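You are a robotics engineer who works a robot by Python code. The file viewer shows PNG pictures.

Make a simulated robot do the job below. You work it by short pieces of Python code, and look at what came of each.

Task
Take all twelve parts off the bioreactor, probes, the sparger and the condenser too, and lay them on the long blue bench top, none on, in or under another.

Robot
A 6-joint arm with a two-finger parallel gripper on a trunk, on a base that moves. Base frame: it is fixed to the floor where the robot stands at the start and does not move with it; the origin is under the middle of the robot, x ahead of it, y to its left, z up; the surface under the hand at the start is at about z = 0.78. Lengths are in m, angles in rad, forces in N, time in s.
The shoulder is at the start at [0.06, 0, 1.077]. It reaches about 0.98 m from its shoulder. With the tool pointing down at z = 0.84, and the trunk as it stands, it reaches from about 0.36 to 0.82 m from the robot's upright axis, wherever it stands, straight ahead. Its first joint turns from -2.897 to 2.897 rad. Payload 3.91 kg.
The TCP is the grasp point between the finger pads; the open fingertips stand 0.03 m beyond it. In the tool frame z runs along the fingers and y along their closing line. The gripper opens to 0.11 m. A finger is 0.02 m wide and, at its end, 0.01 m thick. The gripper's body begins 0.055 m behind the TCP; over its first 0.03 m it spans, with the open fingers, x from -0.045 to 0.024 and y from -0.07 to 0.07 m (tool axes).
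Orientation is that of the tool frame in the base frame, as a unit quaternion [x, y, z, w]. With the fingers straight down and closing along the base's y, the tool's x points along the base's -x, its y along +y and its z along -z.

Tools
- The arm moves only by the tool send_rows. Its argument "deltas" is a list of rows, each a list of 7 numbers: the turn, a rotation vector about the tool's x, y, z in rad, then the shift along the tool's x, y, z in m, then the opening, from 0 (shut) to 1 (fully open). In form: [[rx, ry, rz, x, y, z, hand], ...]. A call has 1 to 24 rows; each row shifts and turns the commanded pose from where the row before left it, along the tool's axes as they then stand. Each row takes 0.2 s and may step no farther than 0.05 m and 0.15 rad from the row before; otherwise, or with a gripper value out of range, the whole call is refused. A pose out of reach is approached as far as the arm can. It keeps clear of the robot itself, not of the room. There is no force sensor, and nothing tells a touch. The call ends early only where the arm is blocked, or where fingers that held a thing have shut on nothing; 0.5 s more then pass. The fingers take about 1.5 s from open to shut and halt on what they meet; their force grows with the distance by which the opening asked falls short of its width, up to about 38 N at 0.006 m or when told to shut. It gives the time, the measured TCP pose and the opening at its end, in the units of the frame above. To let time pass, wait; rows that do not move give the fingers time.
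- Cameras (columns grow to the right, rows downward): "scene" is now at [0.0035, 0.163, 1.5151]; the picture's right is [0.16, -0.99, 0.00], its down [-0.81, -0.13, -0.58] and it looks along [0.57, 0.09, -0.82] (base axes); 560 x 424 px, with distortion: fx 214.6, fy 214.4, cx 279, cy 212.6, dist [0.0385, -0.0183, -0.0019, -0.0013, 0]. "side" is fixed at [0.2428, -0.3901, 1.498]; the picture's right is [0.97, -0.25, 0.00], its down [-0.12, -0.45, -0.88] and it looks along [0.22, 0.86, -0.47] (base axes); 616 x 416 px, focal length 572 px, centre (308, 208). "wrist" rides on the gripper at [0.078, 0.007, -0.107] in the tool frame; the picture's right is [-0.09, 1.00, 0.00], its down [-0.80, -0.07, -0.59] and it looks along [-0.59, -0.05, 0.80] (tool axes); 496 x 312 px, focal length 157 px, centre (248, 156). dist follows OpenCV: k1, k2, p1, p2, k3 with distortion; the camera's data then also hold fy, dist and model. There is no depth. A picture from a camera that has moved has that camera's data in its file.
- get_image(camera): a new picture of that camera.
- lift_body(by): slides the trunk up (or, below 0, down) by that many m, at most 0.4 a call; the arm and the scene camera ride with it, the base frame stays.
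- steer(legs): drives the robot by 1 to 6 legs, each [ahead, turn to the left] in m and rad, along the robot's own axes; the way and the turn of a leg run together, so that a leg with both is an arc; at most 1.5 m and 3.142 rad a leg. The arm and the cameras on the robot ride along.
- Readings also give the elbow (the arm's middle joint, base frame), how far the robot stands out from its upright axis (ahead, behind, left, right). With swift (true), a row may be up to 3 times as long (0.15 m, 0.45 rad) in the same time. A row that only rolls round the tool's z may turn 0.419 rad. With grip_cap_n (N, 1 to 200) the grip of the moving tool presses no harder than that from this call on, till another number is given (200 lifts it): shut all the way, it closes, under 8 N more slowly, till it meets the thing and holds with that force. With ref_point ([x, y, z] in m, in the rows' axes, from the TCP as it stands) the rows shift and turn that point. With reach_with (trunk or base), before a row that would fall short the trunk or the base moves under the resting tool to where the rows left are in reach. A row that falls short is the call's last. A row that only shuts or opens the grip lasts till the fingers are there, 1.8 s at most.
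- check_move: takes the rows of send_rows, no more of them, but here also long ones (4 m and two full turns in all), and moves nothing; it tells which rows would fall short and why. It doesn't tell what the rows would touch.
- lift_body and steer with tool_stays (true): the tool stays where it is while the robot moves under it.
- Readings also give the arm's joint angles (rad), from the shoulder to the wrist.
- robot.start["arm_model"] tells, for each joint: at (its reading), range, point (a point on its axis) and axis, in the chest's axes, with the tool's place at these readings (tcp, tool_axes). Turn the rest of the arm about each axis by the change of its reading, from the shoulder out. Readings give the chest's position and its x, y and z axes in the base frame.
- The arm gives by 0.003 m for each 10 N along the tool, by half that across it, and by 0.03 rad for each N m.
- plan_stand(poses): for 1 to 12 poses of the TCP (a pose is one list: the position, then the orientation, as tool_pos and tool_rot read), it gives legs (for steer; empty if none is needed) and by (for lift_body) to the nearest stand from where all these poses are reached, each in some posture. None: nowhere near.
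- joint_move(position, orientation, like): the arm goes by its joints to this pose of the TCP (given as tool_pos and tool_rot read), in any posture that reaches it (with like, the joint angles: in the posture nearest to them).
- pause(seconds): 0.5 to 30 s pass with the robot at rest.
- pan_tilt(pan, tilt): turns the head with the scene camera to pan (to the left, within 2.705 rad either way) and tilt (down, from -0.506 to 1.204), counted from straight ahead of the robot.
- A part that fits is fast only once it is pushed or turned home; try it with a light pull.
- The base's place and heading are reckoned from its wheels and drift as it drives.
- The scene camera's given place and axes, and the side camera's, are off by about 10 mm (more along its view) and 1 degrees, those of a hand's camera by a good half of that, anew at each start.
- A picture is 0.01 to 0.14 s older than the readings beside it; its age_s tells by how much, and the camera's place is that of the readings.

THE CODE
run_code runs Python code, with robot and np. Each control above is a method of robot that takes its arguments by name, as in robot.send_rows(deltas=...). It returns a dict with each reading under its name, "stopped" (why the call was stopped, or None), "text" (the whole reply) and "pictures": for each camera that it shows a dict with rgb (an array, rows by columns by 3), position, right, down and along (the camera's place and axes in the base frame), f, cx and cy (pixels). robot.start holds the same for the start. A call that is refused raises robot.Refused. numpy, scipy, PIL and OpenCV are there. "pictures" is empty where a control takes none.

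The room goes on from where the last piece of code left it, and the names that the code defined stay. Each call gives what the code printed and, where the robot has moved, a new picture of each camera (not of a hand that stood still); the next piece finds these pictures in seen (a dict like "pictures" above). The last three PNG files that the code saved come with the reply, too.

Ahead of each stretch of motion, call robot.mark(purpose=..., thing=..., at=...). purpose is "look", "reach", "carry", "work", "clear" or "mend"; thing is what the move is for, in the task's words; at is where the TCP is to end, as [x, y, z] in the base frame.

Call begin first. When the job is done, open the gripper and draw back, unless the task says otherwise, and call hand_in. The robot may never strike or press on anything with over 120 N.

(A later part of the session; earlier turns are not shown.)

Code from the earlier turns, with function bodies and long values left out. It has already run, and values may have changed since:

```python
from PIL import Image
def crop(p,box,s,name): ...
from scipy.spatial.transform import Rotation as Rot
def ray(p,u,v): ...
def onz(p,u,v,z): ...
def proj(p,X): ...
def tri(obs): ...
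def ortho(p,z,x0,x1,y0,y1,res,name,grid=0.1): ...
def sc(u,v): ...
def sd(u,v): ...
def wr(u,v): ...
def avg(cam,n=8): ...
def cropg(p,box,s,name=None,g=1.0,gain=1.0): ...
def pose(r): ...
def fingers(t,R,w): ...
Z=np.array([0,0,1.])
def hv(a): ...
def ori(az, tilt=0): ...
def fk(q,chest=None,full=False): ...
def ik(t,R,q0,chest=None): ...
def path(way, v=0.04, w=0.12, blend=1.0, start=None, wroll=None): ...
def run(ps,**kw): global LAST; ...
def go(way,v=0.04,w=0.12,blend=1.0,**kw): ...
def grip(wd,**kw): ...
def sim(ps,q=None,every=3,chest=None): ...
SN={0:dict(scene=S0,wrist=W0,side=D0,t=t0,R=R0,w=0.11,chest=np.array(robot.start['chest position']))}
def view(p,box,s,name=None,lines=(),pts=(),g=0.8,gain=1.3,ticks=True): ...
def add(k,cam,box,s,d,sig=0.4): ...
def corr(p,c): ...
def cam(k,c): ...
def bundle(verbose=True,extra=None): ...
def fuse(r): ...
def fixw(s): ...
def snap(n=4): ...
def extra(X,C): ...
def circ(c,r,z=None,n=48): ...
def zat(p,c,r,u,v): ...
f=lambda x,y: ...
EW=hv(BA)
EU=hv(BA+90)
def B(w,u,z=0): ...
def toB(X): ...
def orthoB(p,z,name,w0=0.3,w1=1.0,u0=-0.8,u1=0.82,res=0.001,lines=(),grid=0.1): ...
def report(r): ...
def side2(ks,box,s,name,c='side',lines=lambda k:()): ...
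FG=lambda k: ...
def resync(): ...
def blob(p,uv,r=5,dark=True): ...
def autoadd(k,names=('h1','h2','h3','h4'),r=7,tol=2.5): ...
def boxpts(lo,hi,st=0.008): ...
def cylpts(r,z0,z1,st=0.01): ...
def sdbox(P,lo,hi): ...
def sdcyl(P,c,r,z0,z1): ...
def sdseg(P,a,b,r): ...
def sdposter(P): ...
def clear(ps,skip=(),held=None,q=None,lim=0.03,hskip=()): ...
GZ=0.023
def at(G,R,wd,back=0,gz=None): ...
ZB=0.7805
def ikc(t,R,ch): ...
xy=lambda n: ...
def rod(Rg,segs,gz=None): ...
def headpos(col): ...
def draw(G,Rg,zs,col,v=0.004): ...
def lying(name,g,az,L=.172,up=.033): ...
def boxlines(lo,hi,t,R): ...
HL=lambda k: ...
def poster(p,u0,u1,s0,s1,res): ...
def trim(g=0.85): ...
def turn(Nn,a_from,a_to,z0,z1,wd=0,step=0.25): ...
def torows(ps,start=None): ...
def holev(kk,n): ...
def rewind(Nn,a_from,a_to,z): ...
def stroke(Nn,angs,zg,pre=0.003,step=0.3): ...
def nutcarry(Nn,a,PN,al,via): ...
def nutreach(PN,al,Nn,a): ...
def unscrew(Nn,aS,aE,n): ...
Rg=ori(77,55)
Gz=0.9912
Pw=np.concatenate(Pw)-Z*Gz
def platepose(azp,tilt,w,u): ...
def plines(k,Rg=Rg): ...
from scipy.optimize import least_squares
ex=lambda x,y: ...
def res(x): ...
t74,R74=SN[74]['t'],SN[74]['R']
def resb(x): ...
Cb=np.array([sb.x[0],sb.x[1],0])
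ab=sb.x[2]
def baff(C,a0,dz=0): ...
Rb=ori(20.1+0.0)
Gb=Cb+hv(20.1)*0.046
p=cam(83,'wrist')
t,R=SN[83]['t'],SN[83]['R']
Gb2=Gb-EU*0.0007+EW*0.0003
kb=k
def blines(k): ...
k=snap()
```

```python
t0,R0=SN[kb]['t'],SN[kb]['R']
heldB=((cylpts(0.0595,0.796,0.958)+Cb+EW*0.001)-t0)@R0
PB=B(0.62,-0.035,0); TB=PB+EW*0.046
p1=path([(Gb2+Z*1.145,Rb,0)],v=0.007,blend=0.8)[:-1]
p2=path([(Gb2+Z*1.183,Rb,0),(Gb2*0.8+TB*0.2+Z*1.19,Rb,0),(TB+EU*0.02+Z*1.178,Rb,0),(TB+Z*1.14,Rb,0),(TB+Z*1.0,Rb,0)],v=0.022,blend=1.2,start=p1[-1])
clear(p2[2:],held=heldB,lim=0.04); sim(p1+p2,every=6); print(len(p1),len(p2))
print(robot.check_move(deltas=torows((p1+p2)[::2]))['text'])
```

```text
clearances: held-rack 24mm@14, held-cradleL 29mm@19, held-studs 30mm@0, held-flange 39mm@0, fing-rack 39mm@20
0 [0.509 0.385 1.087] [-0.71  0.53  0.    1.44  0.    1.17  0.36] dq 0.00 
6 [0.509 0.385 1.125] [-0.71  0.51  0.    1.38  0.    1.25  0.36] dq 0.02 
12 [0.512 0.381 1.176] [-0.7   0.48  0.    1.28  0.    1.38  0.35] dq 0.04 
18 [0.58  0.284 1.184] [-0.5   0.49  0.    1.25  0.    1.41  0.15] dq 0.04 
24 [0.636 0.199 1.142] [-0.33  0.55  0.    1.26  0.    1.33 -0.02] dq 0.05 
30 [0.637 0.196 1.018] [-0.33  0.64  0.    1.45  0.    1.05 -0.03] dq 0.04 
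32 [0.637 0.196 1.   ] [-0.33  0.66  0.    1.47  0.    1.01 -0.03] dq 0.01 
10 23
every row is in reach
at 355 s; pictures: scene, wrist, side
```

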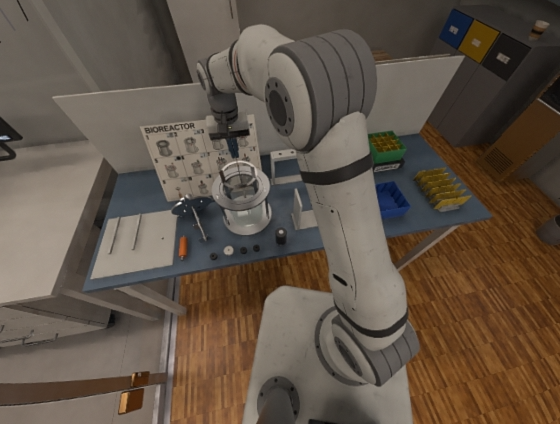

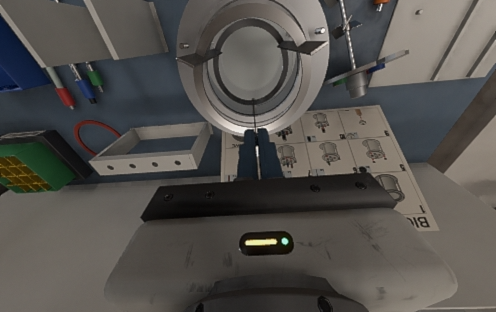

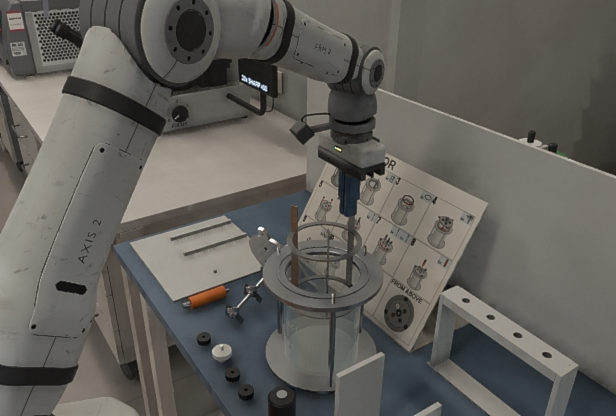

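```python
PB=B(0.618,-0.035,0); TB=PB+EW*0.046
p2=path([(Gb2+Z*1.183,Rb,0),(Gb2*0.8+TB*0.2+Z*1.19,Rb,0),(TB+EU*0.025+Z*1.175,Rb,0),(TB+Z*1.14,Rb,0)],v=0.028,blend=1.3,start=p1[-1])
print(len(p1+p2)); assert len(p1+p2)<=24
clear(p2[2:],held=heldB,lim=0.04)
robot.mark(purpose='carry',thing='baffle',at=[float(TB[0]),float(TB[1]),0.955])
run(p1+p2)
k=snap()
view(cam(k,'wrist'),(130,0,380,200),5,'o2.png',lines=blines(k)[:3]+[circ(PB,0.059,ZB)])
view(cam(k,'side'),(340,190,520,416),5,'o3.png',lines=blines(k)[:4])
```

```text
23
clearances: held-studs 28mm@0, held-rack 34mm@10, held-cradleL 36mm@10
t 359.8 cmd [0.6356 0.1953 1.14  ] err mm [ 0.6  1.9 -0.1] [ 0.4  1.9 -0.4] rot [ 0.     0.    -0.003] [ 0.    -0.002 -0.003] grip 0.0009 q [-0.33, 0.548, 0.0, 1.271, 0.0, 1.321, -0.024] chest 1.0769 
snap 87 [0.6361 0.1972 1.1397]
at 360 s; pictures: scene, wrist, side, o2.png, o3.png
```

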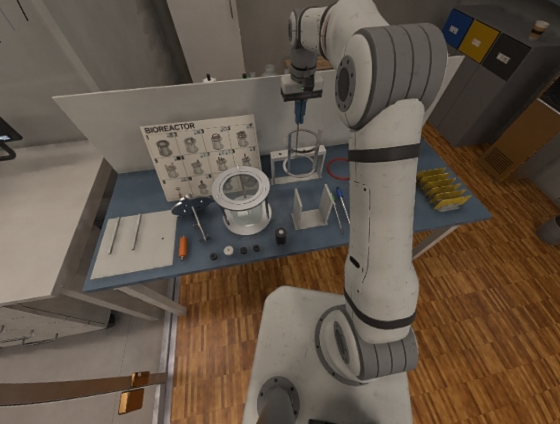

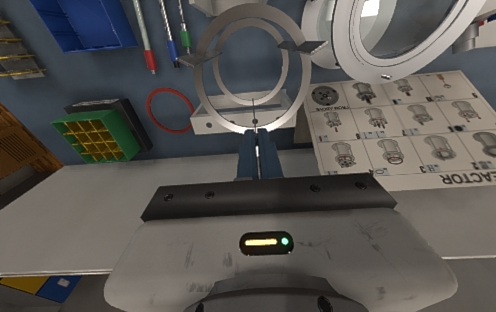

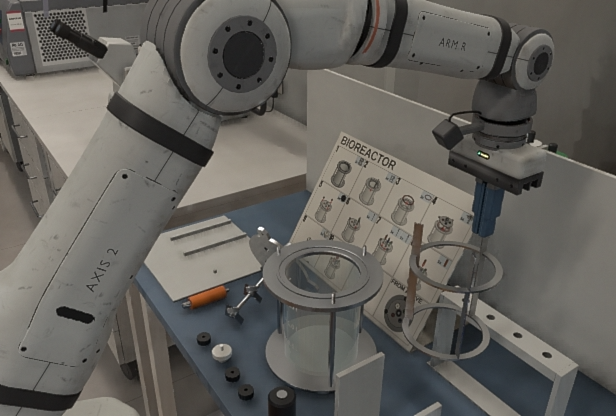

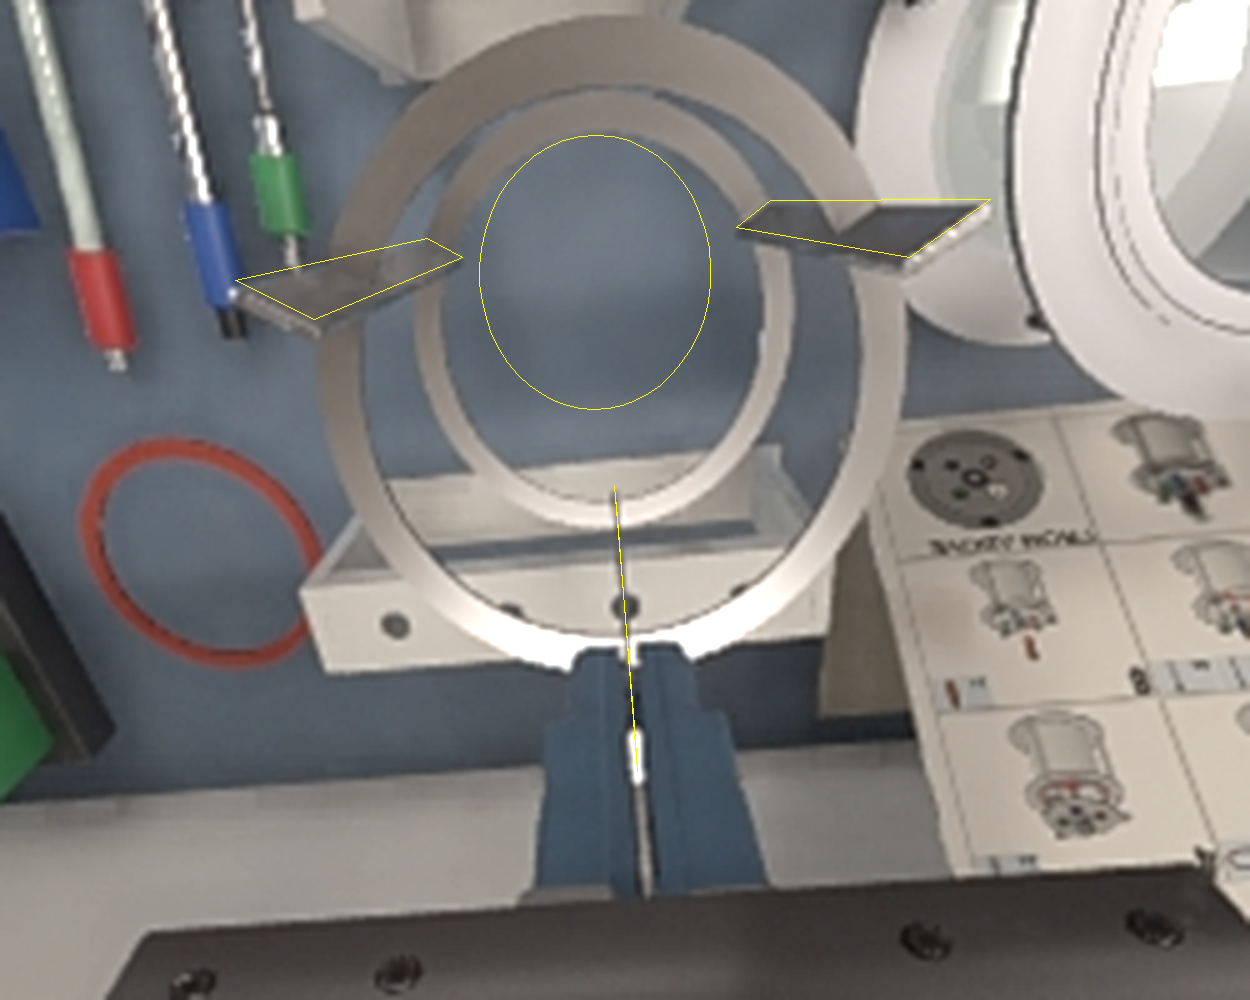

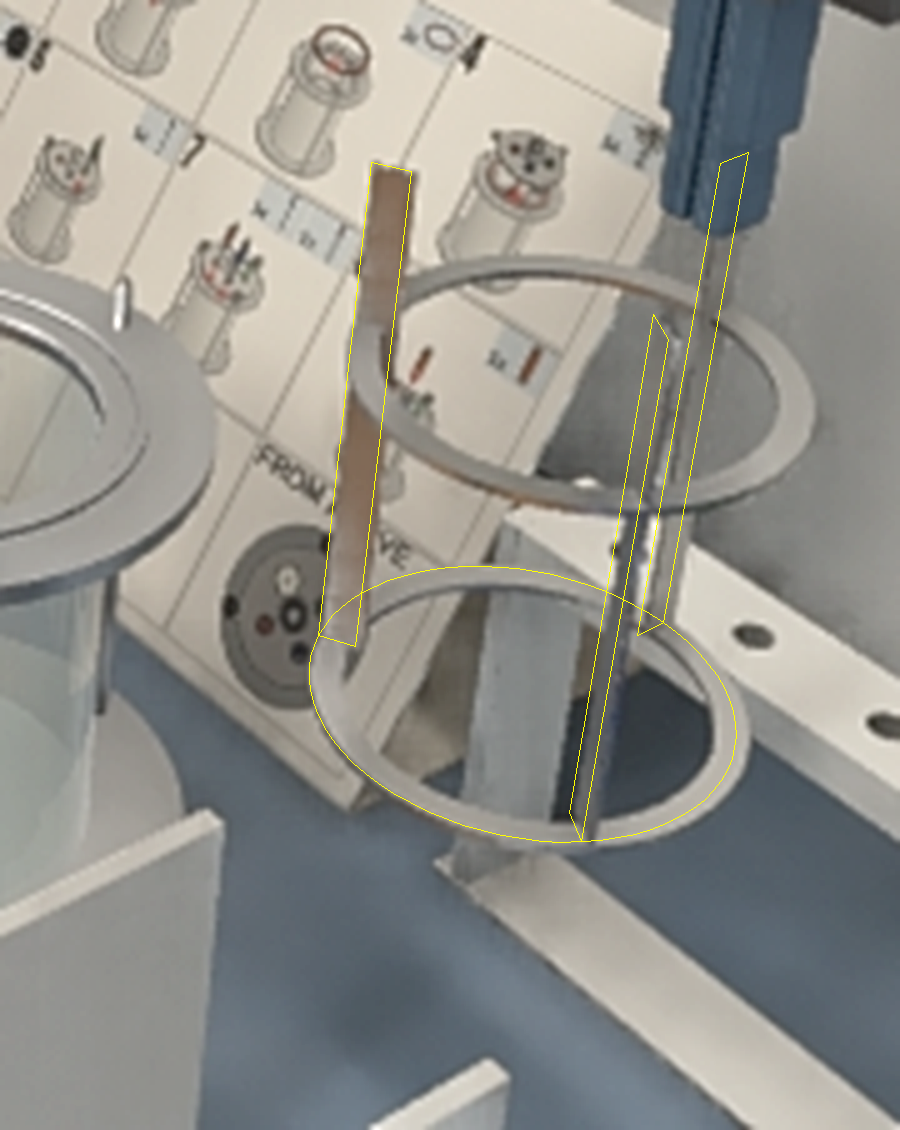

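```python
p1=path([(TB+Z*0.968,Rb,0)],v=0.026,blend=1.3)
p2=path([(TB+Z*0.954,Rb,0)],v=0.003,blend=0.5,start=p1[-1])
run(p1+p2)
k=snap()
view(cam(k,'wrist'),(130,0,380,200),5,'o2.png',lines=blines(k)[:3])
view(cam(k,'side'),(340,260,520,416),6,'o3.png',lines=[circ(PB,0.059,ZB)])
```

```text
t 363.3 cmd [0.6356 0.1953 0.954 ] err mm [ 0.4 -0.2  1.7] [1.4 0.6 2.6] rot [-0.001  0.004 -0.003] [ 0.002  0.001 -0.004] grip 0.0009 q [-0.328, 0.717, 0.0, 1.499, -0.002, 0.927, -0.026] chest 1.077 
snap 88 [0.6365 0.1955 0.9561]
at 363 s; pictures: scene, wrist, side, o2.png, o3.png
```

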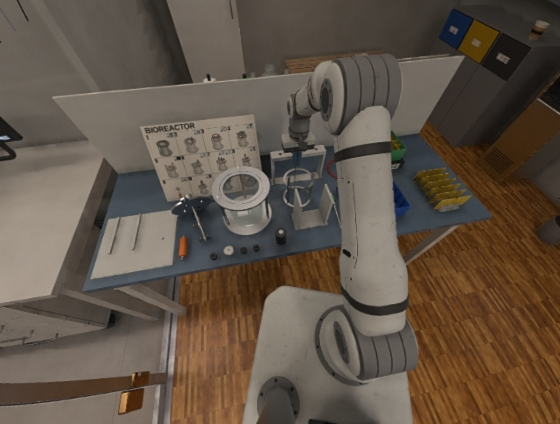

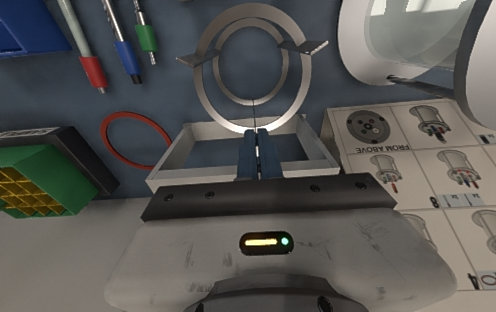

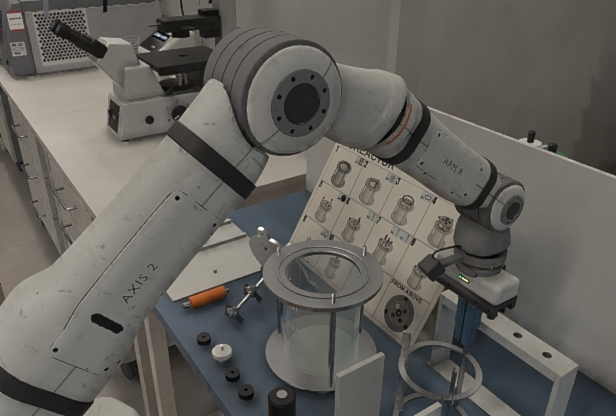

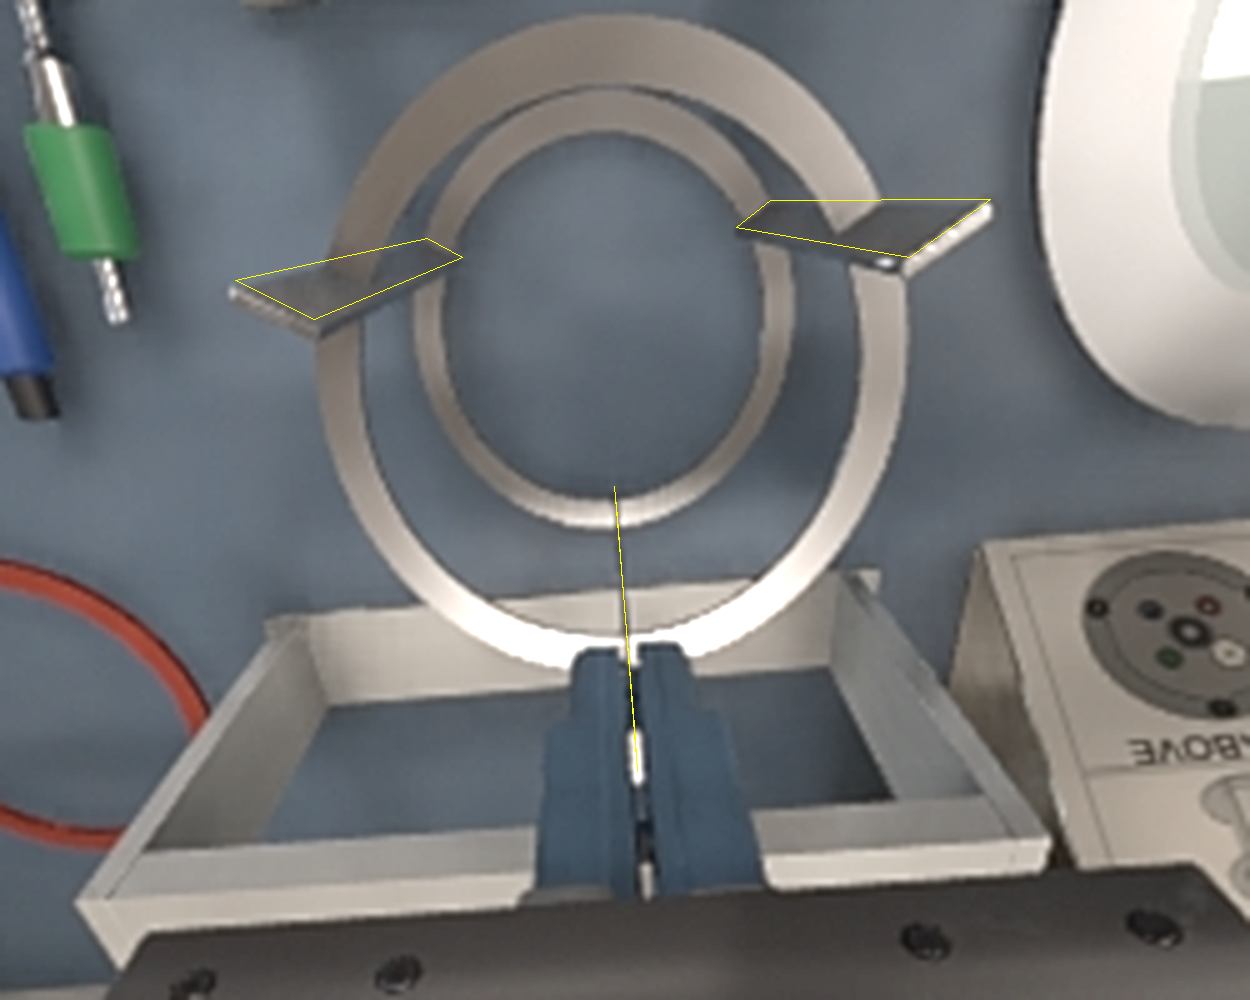

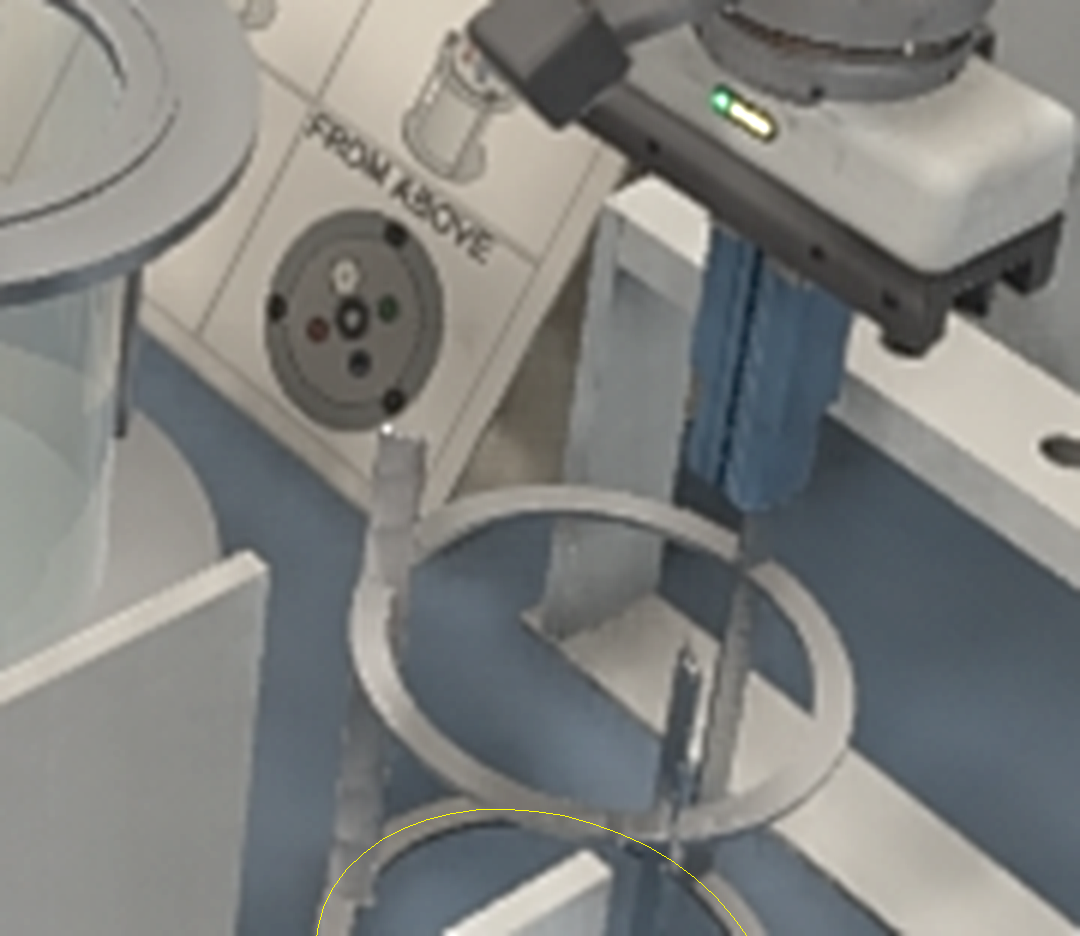

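```python
Pend=B(0.50,-0.10,1.15)
robot.mark(purpose='clear',thing='baffle',at=[float(x) for x in Pend])
grip(0.025)
go([(TB+Z*1.03,Rb,0.045),(Pend,ori(14),0.11)],v=0.035,blend=1.2)
k=snap(); kf=k
orthoB(cam(k,'scene'),ZB,'o1.png',res=0.0012)
view(cam(k,'wrist'),(0,0,496,220),3,'o2.png')
view(cam(k,'side'),(110,190,616,416),3,'o3.png')
```

```text
t 364.1 cmd [0.6356 0.1953 0.954 ] err mm [ 0.9 -0.1 -0.4] [1.5 0.7 1.3] rot [-0.001  0.004 -0.003] [ 0.002  0.001 -0.004] grip 0.0251 q [-0.328, 0.719, 0.0, 1.499, -0.002, 0.925, -0.026] chest 1.0769 
t 366.8 cmd [0.5039 0.0779 1.15  ] err mm [0.9 0.5 1.1] [1.6 0.3 1.4] rot [-0.001 -0.006 -0.002] [-0.001 -0.005 -0.005] grip 0.1074 q [-0.173, 0.148, 0.0, 1.827, 0.002, 1.162, -0.077] chest 1.0769 
snap 89 [0.5051 0.0783 1.1513]
at 367 s; pictures: scene, wrist, side, o1.png, o2.png, o3.png
```

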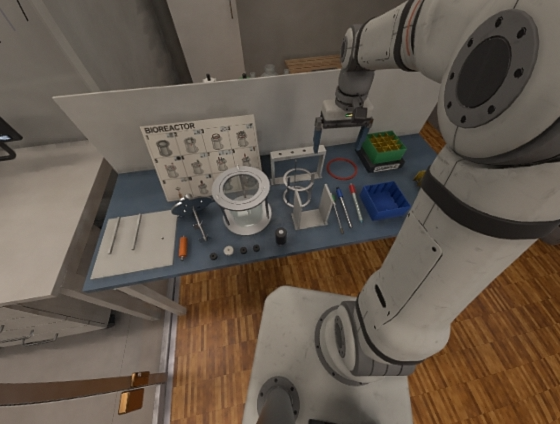

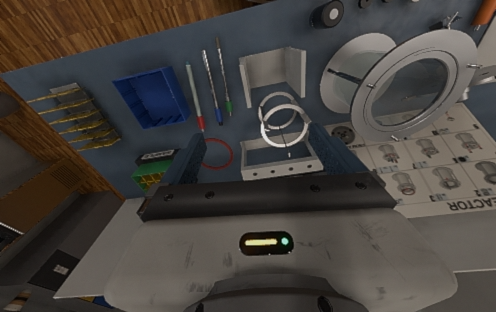

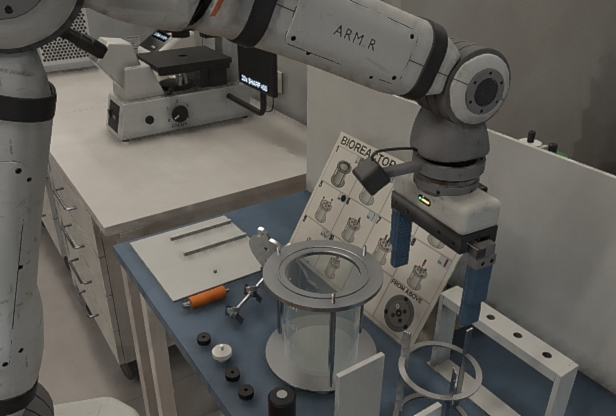

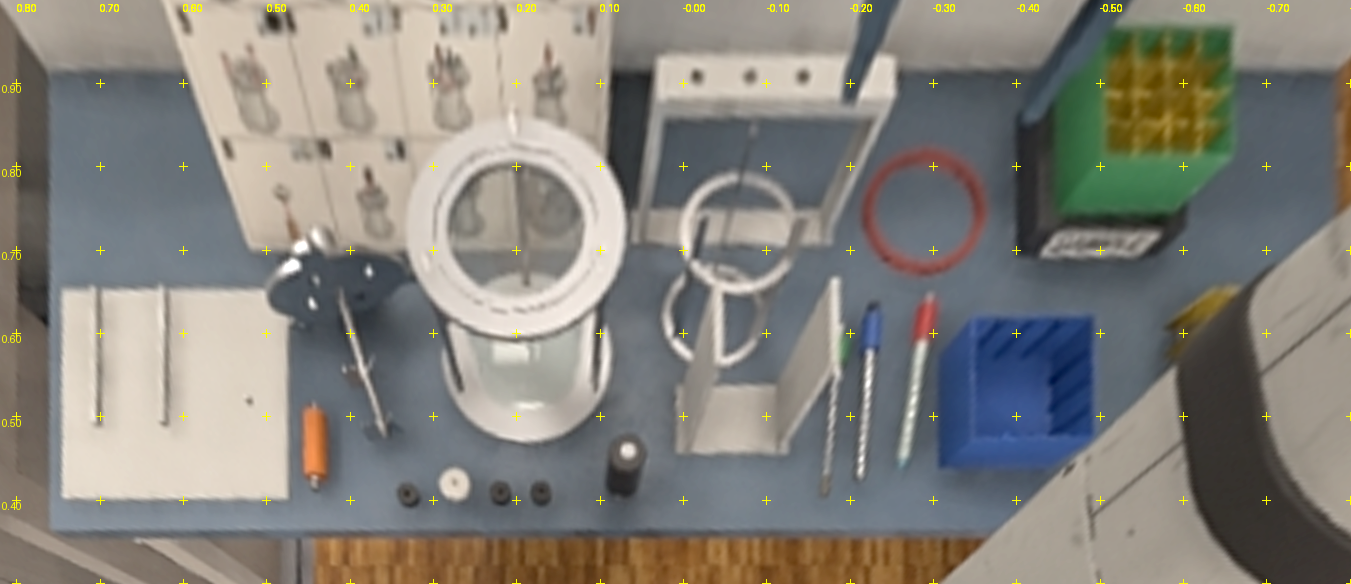

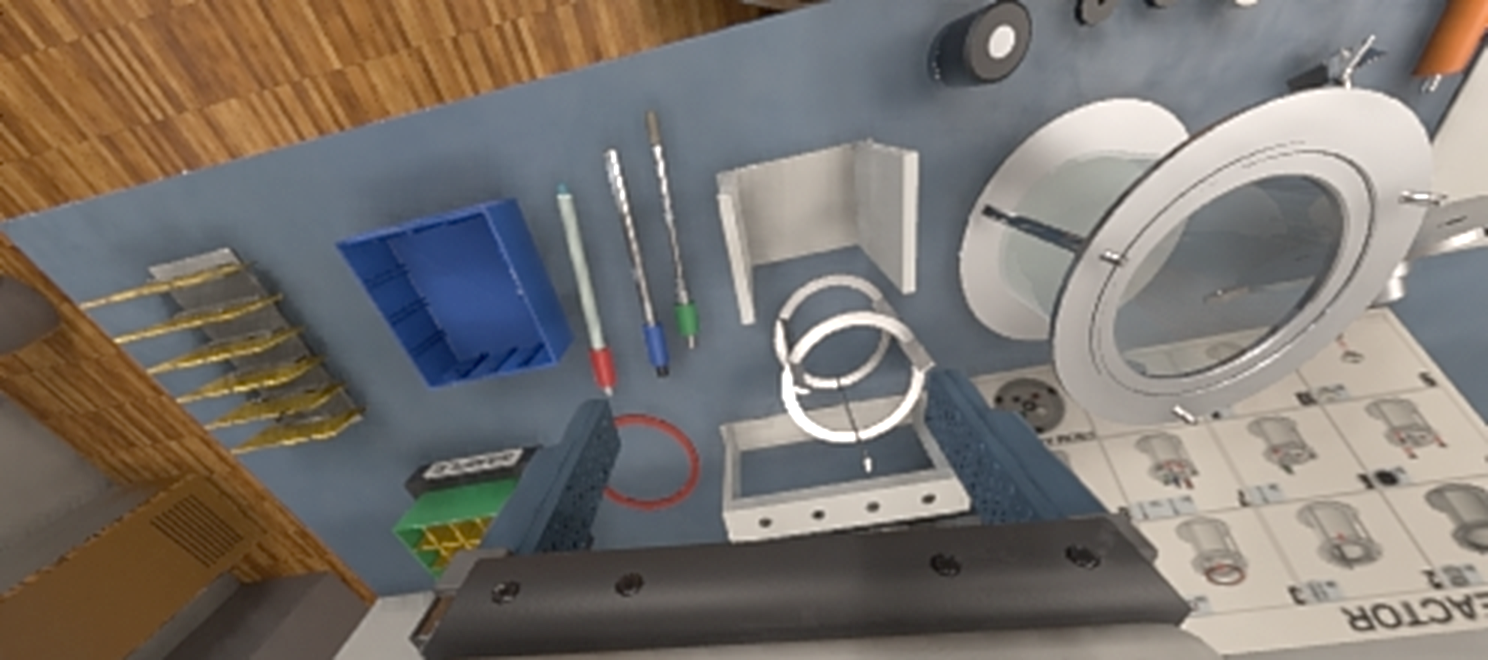

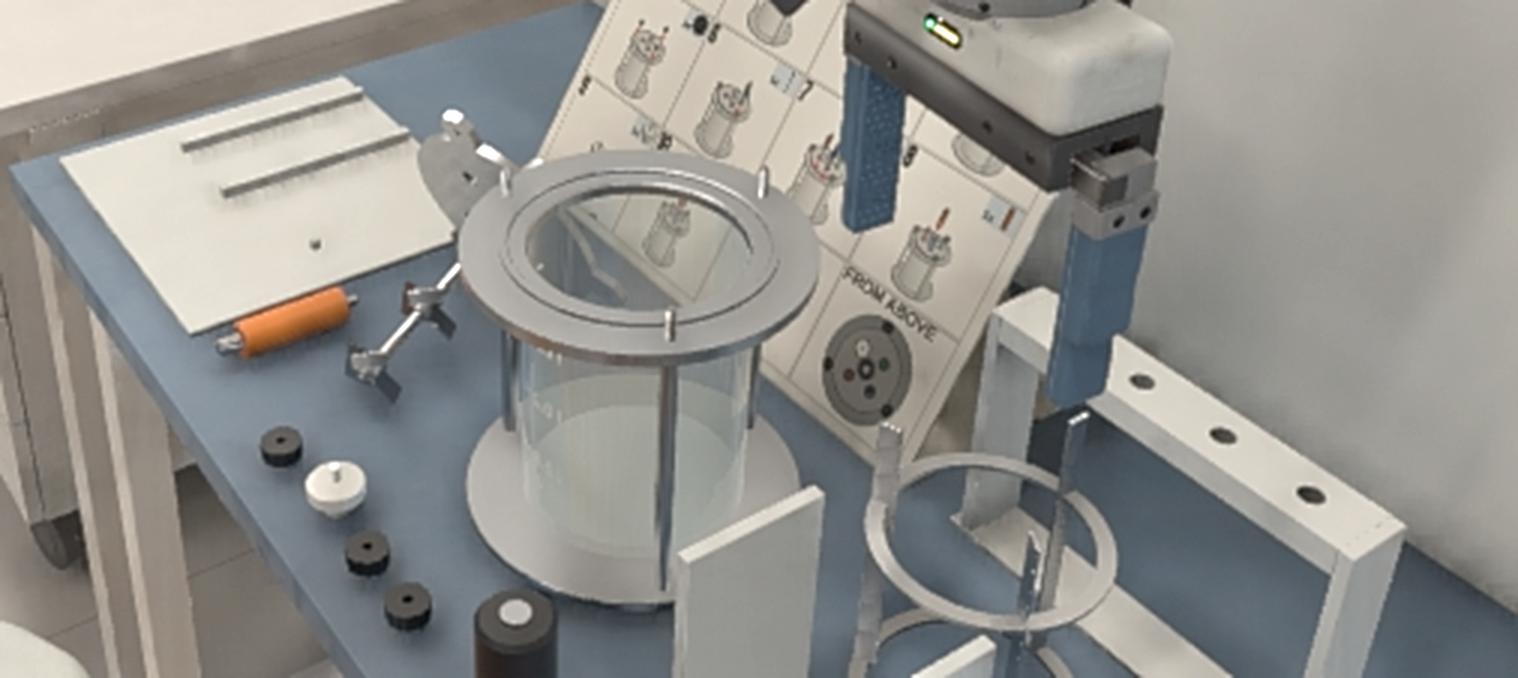

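```python
a0=robot.start['pictures']['scene']['rgb']; a1=cam(kf,'scene')['rgb']
f=lambda a:Image.fromarray((np.clip((a/255.)**.8*1.3,0,1)*255).astype(np.uint8))
im=Image.new('RGB',(1260,1200))
im.paste(f(a0).crop((75,100,495,300)).resize((1260,600),Image.BICUBIC),(0,0)); im.paste(f(cam(88,'scene')['rgb']).crop((75,100,495,300)).resize((1260,600),Image.BICUBIC),(0,600)); im.save('o1.png')
im=Image.new('RGB',(1400,1000))
for i,kk in enumerate((77,kf)): im.paste(f(cam(kk,'side')['rgb']).crop((170,216,310,416)).resize((700,1000),Image.BICUBIC),(700*i,0))
im.save('o2.png')
view(cam(86,'wrist'),(310,0,450,120),8,'o3.png')
```

```text
at 367 s; pictures: o1.png, o2.png, o3.png
```

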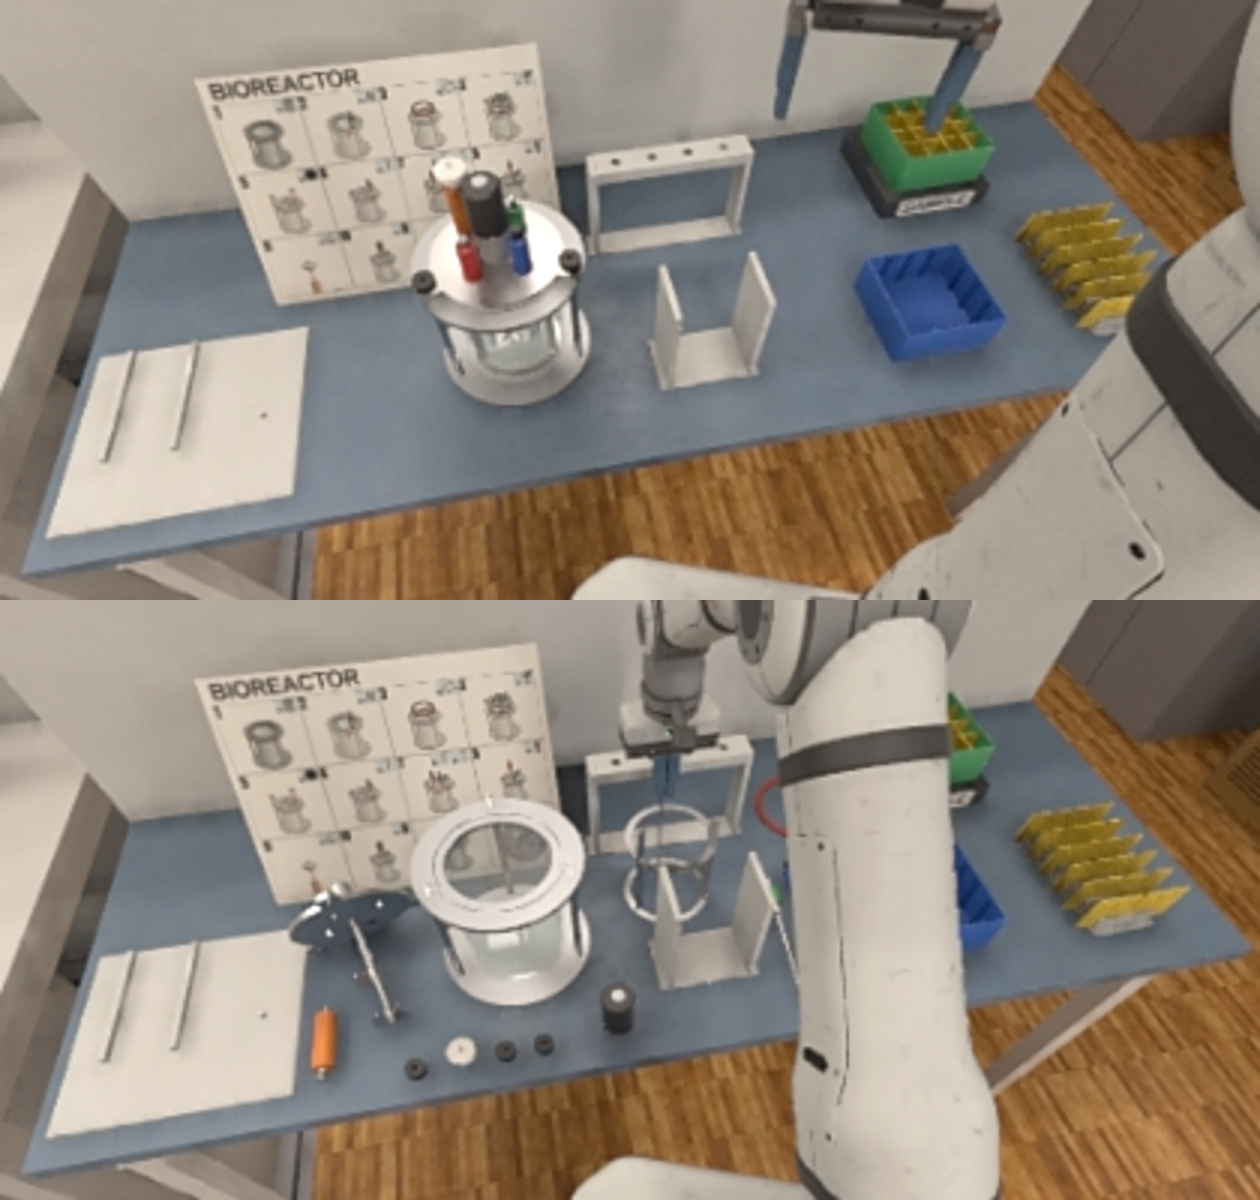

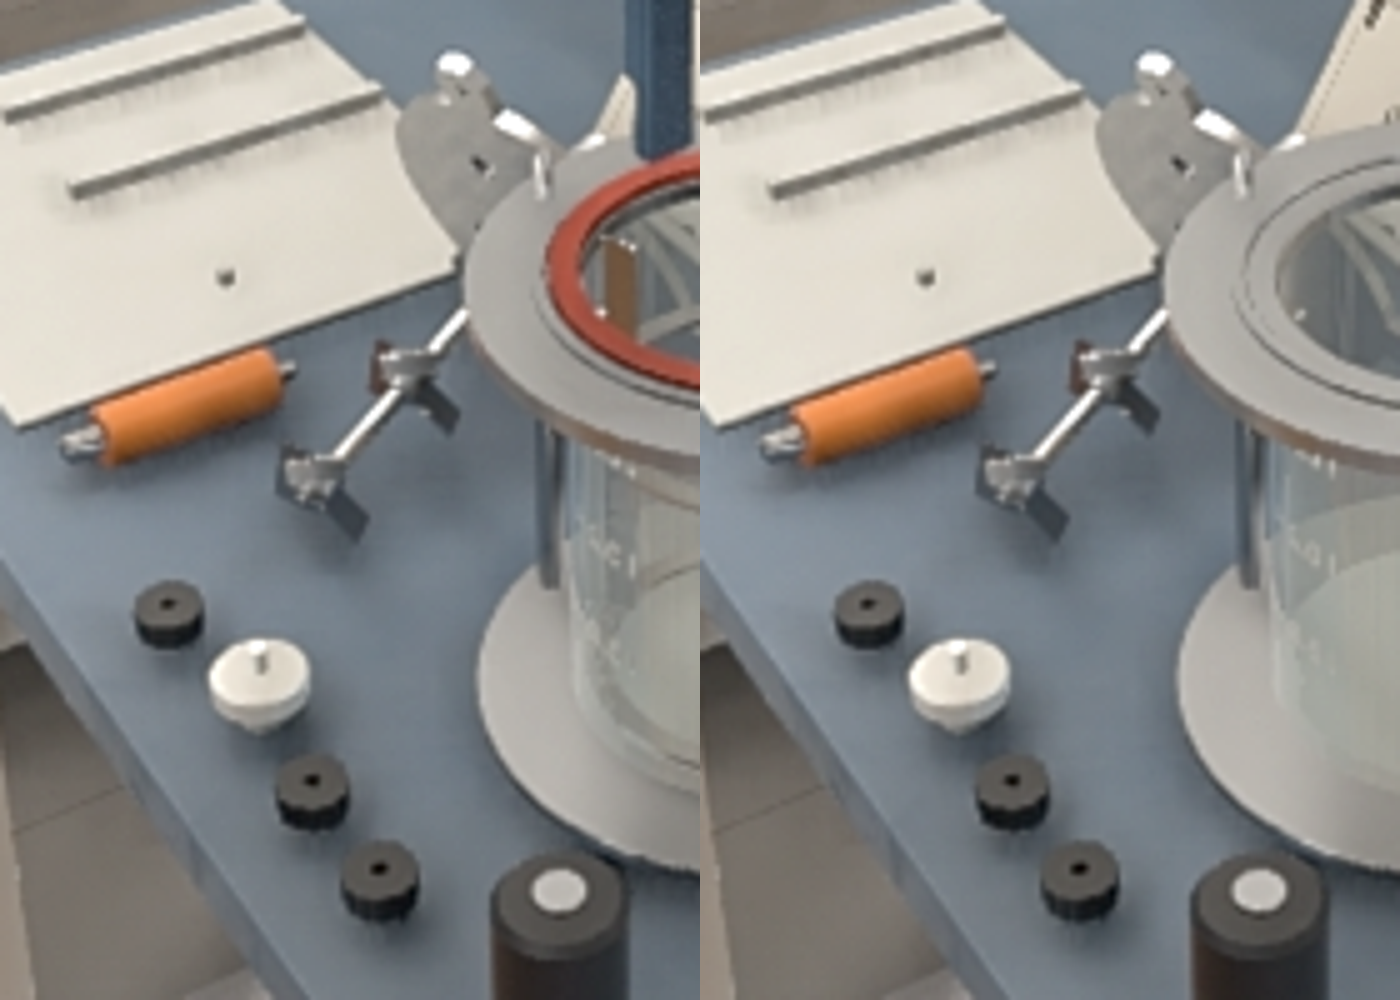

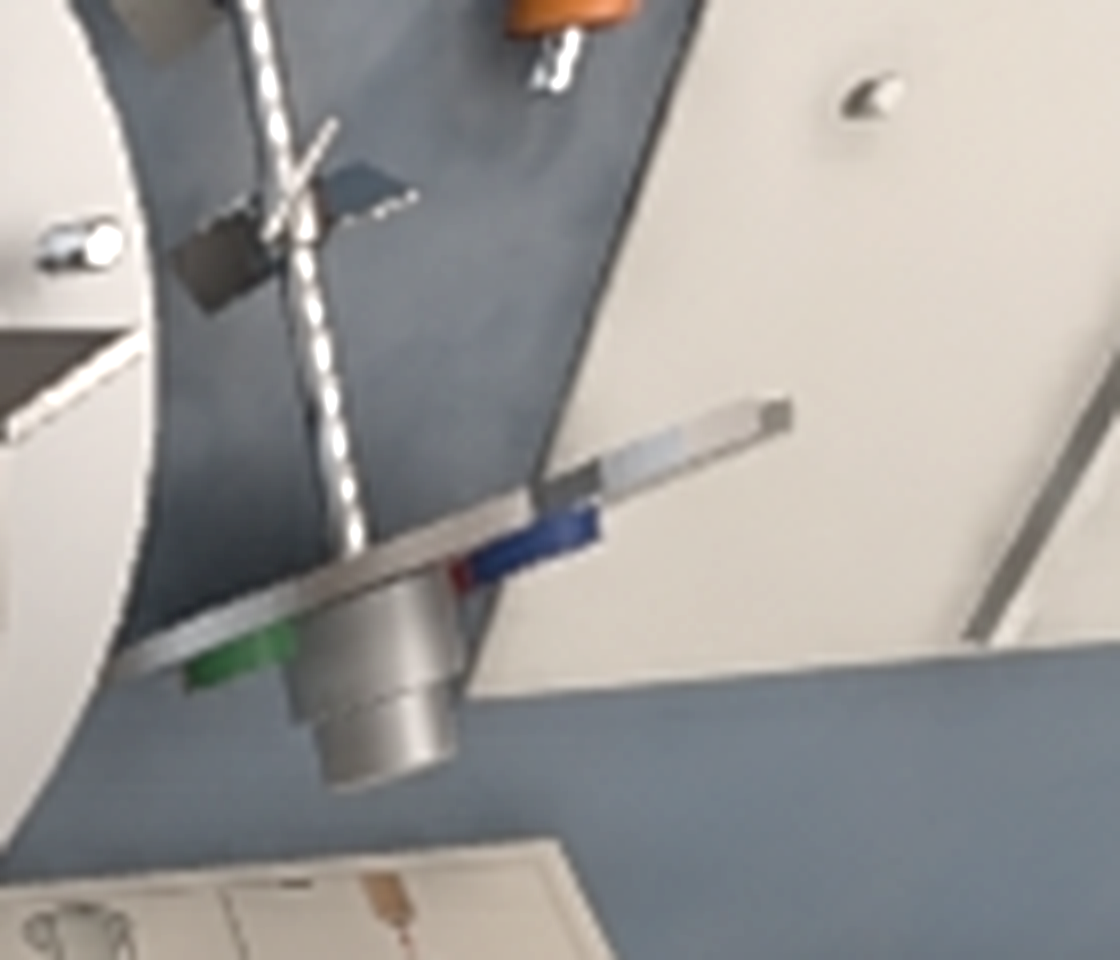

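```python
O=np.zeros(3)
Rpl=R74@Rg.T; tpl=t74+R74@(Z*GZ)-Rpl@(Z*Gz)   # plate coords (about its axis, old z) -> world
cen0=tpl+Rpl@(Z*0.968)
ob=[(kf,'side',(170,216),5,hv(265)*0.0875+Z*0.9645,463,92),(kf,'side',(170,216),5,Z*0.821,300,497),(kf,'side',(170,216),5,Z*0.886,405,378),
(86,'wrist',(310,0),8,Z*1.014,395,770),(86,'wrist',(310,0),8,hv(265)*0.1+Z*0.968,778,414),(86,'wrist',(310,0),8,Z*0.886,297,210),(86,'wrist',(310,0),8,Z*0.9645,355,555),
(77,'wrist',(140,20),5.5,Z*0.821,1176,102),(77,'wrist',(140,20),5.5,Z*0.886,1182,330),(77,'wrist',(140,20),5.5,Z*0.9645,1182,572)]
def Tf(x,P): return (np.atleast_2d(P)-Z*0.968)@(Rot.from_rotvec(x[3:]).as_matrix()@Rpl).T+cen0+x[:3]
def rs(x): return np.concatenate([np.ravel(proj(cam(kk,c),Tf(x,P)[0]))-[o[0]+u/s,o[1]+v/s] for kk,c,o,s,P,u,v in ob])
sp=least_squares(rs,np.zeros(6),x_scale=[1e-3]*3+[1e-2]*3); print(np.round(sp.x,4),np.round(sp.fun,1))
W=Tf(sp.x,Pw+Z*Gz); print('centre',toB(cen0+sp.x[:3]),'u range',(W@EU).min(),(W@EU).max(),'w',(W@EW).min(),(W@EW).max())
lug=Tf(sp.x,circ(O,0.0135,0.9645)+0.0875*hv(135)); i=lug[:,2].argmin(); print('lug low',toB(lug[i]),'lug left',toB(lug[(lug@EU).argmax()]))
rim=Tf(sp.x,circ(O,0.076,0.9645)); print('rim low',toB(rim[rim[:,2].argmin()]))
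p=cam(86,'wrist'); print('mat edge',toB(onz(p,310+470/8,695/8,0.784)),toB(onz(p,310+580/8,380/8,0.784)))
view(cam(kf,'scene'),(160,185,220,250),16,'o1.png',lines=[lug,rim,np.array([B(0.55,0.472,0.784),B(0.65,0.472,0.784)])])
view(cam(kf,'scene'),(160,185,220,250),16,'o2.png')
view(cam(77,'wrist'),(330,90,430,165),12,'o3.png',lines=[lug,rim])
```

```text
[-0.0123  0.0118 -0.0011 -0.2438 -0.1723 -0.0075] [-2.7 -1.4  0.1  0.5  1.   0.  -0.2 -0.5 -1.1  0.4 -0.7  0.5  0.2  1.3  0.8 -0.5  0.2 -0.3  0.7 -0.3]
centre [0.5982 0.3906 0.8517] u range 0.2980193900632278 0.4650252124617867 w 0.45717656908283527 0.6454028595024761
lug low [0.6052 0.4519 0.7748] lug left [0.5974 0.463  0.7863]
rim low [0.6193 0.4002 0.7792]
mat edge [0.6476 0.4746 0.784 ] [0.567 0.475 0.784]
at 367 s; pictures: o1.png, o2.png, o3.png
```

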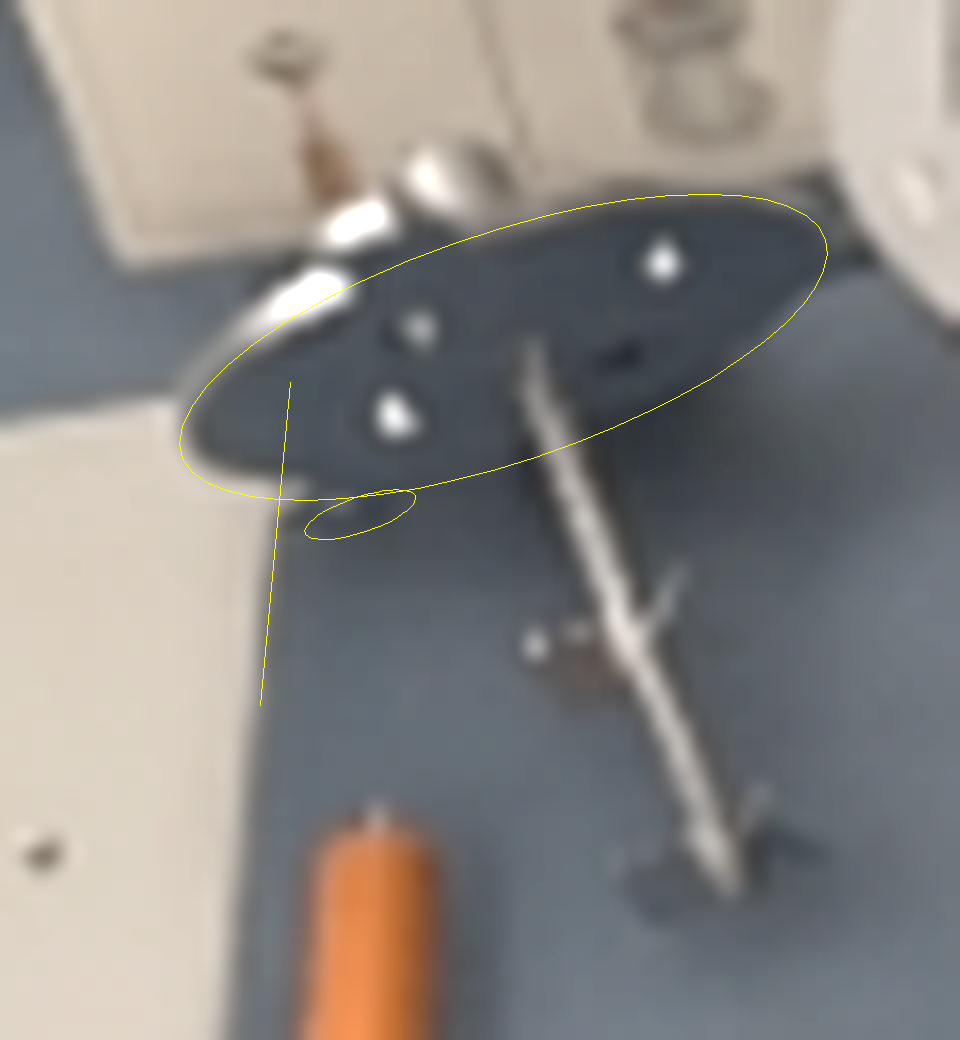

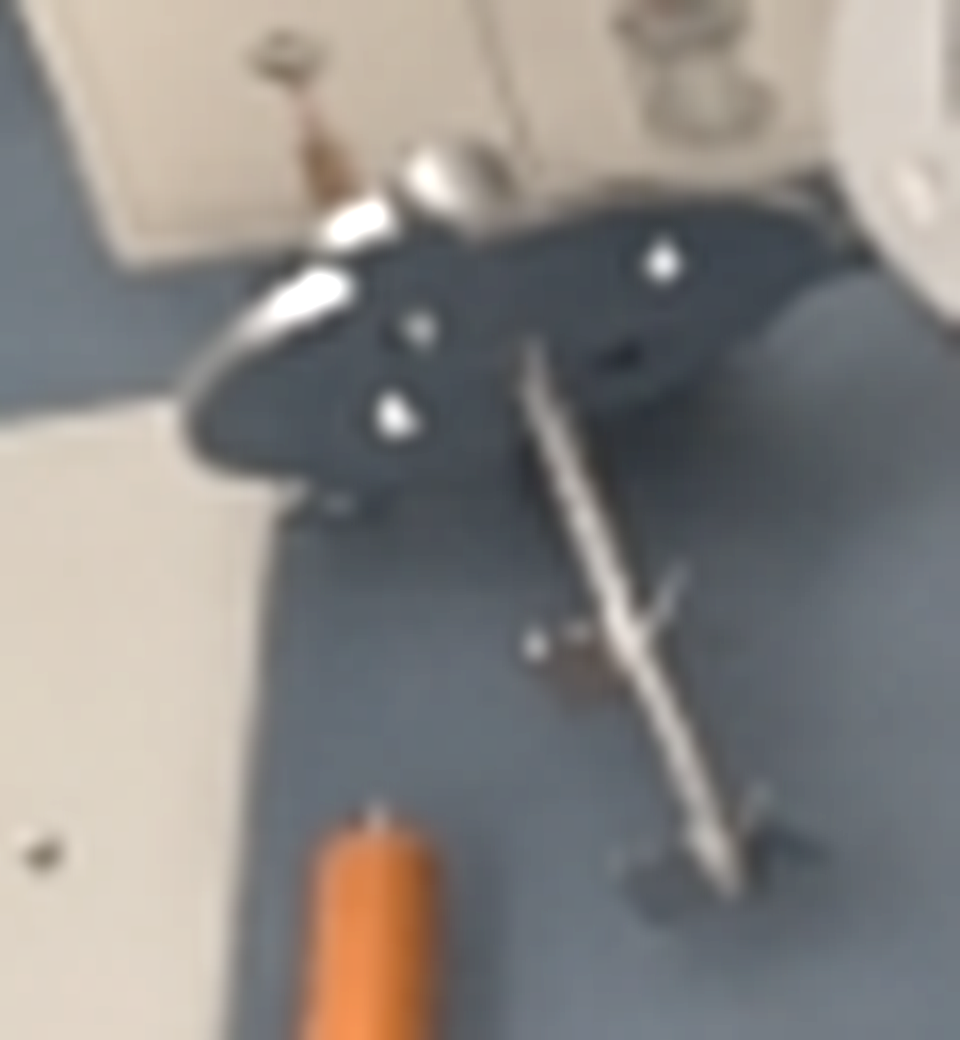

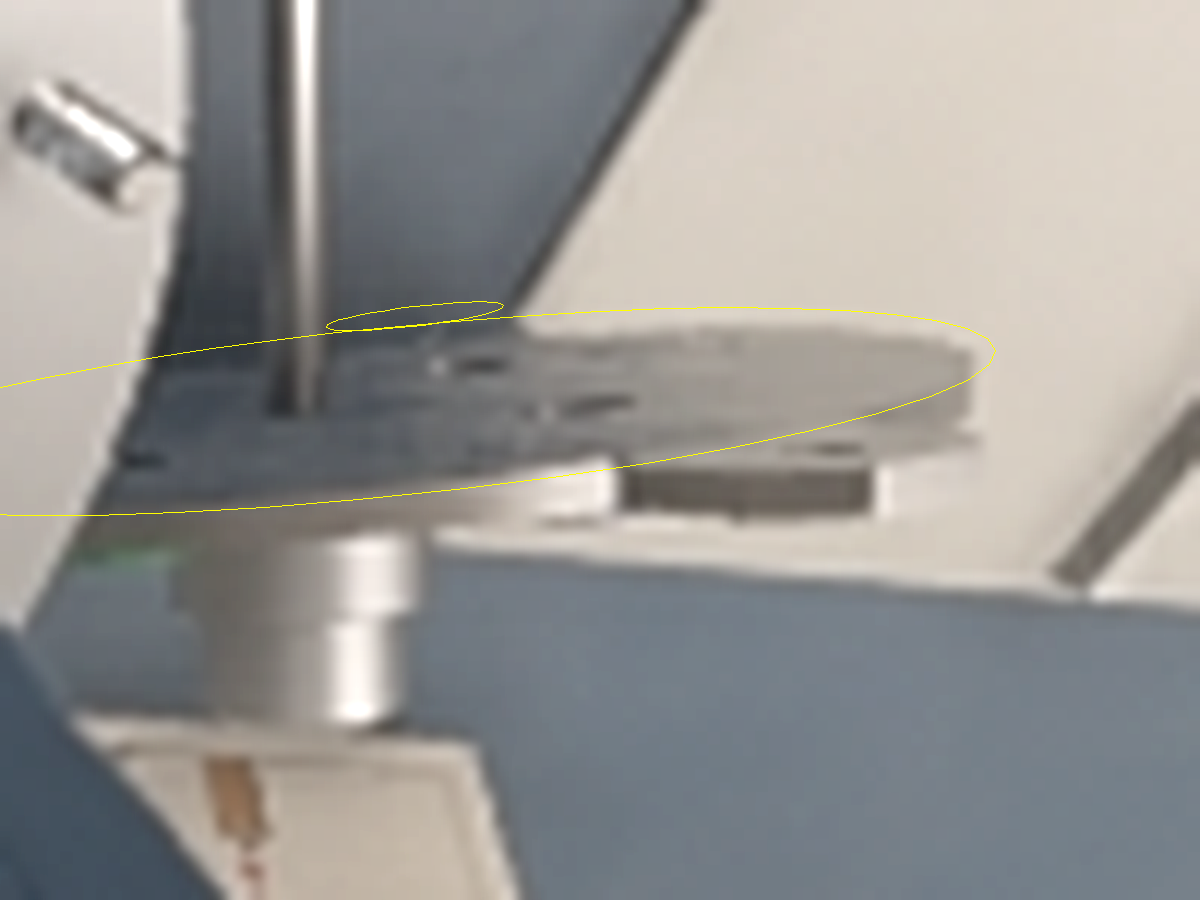

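Request:
hand_in()

```text
Handed in.
```

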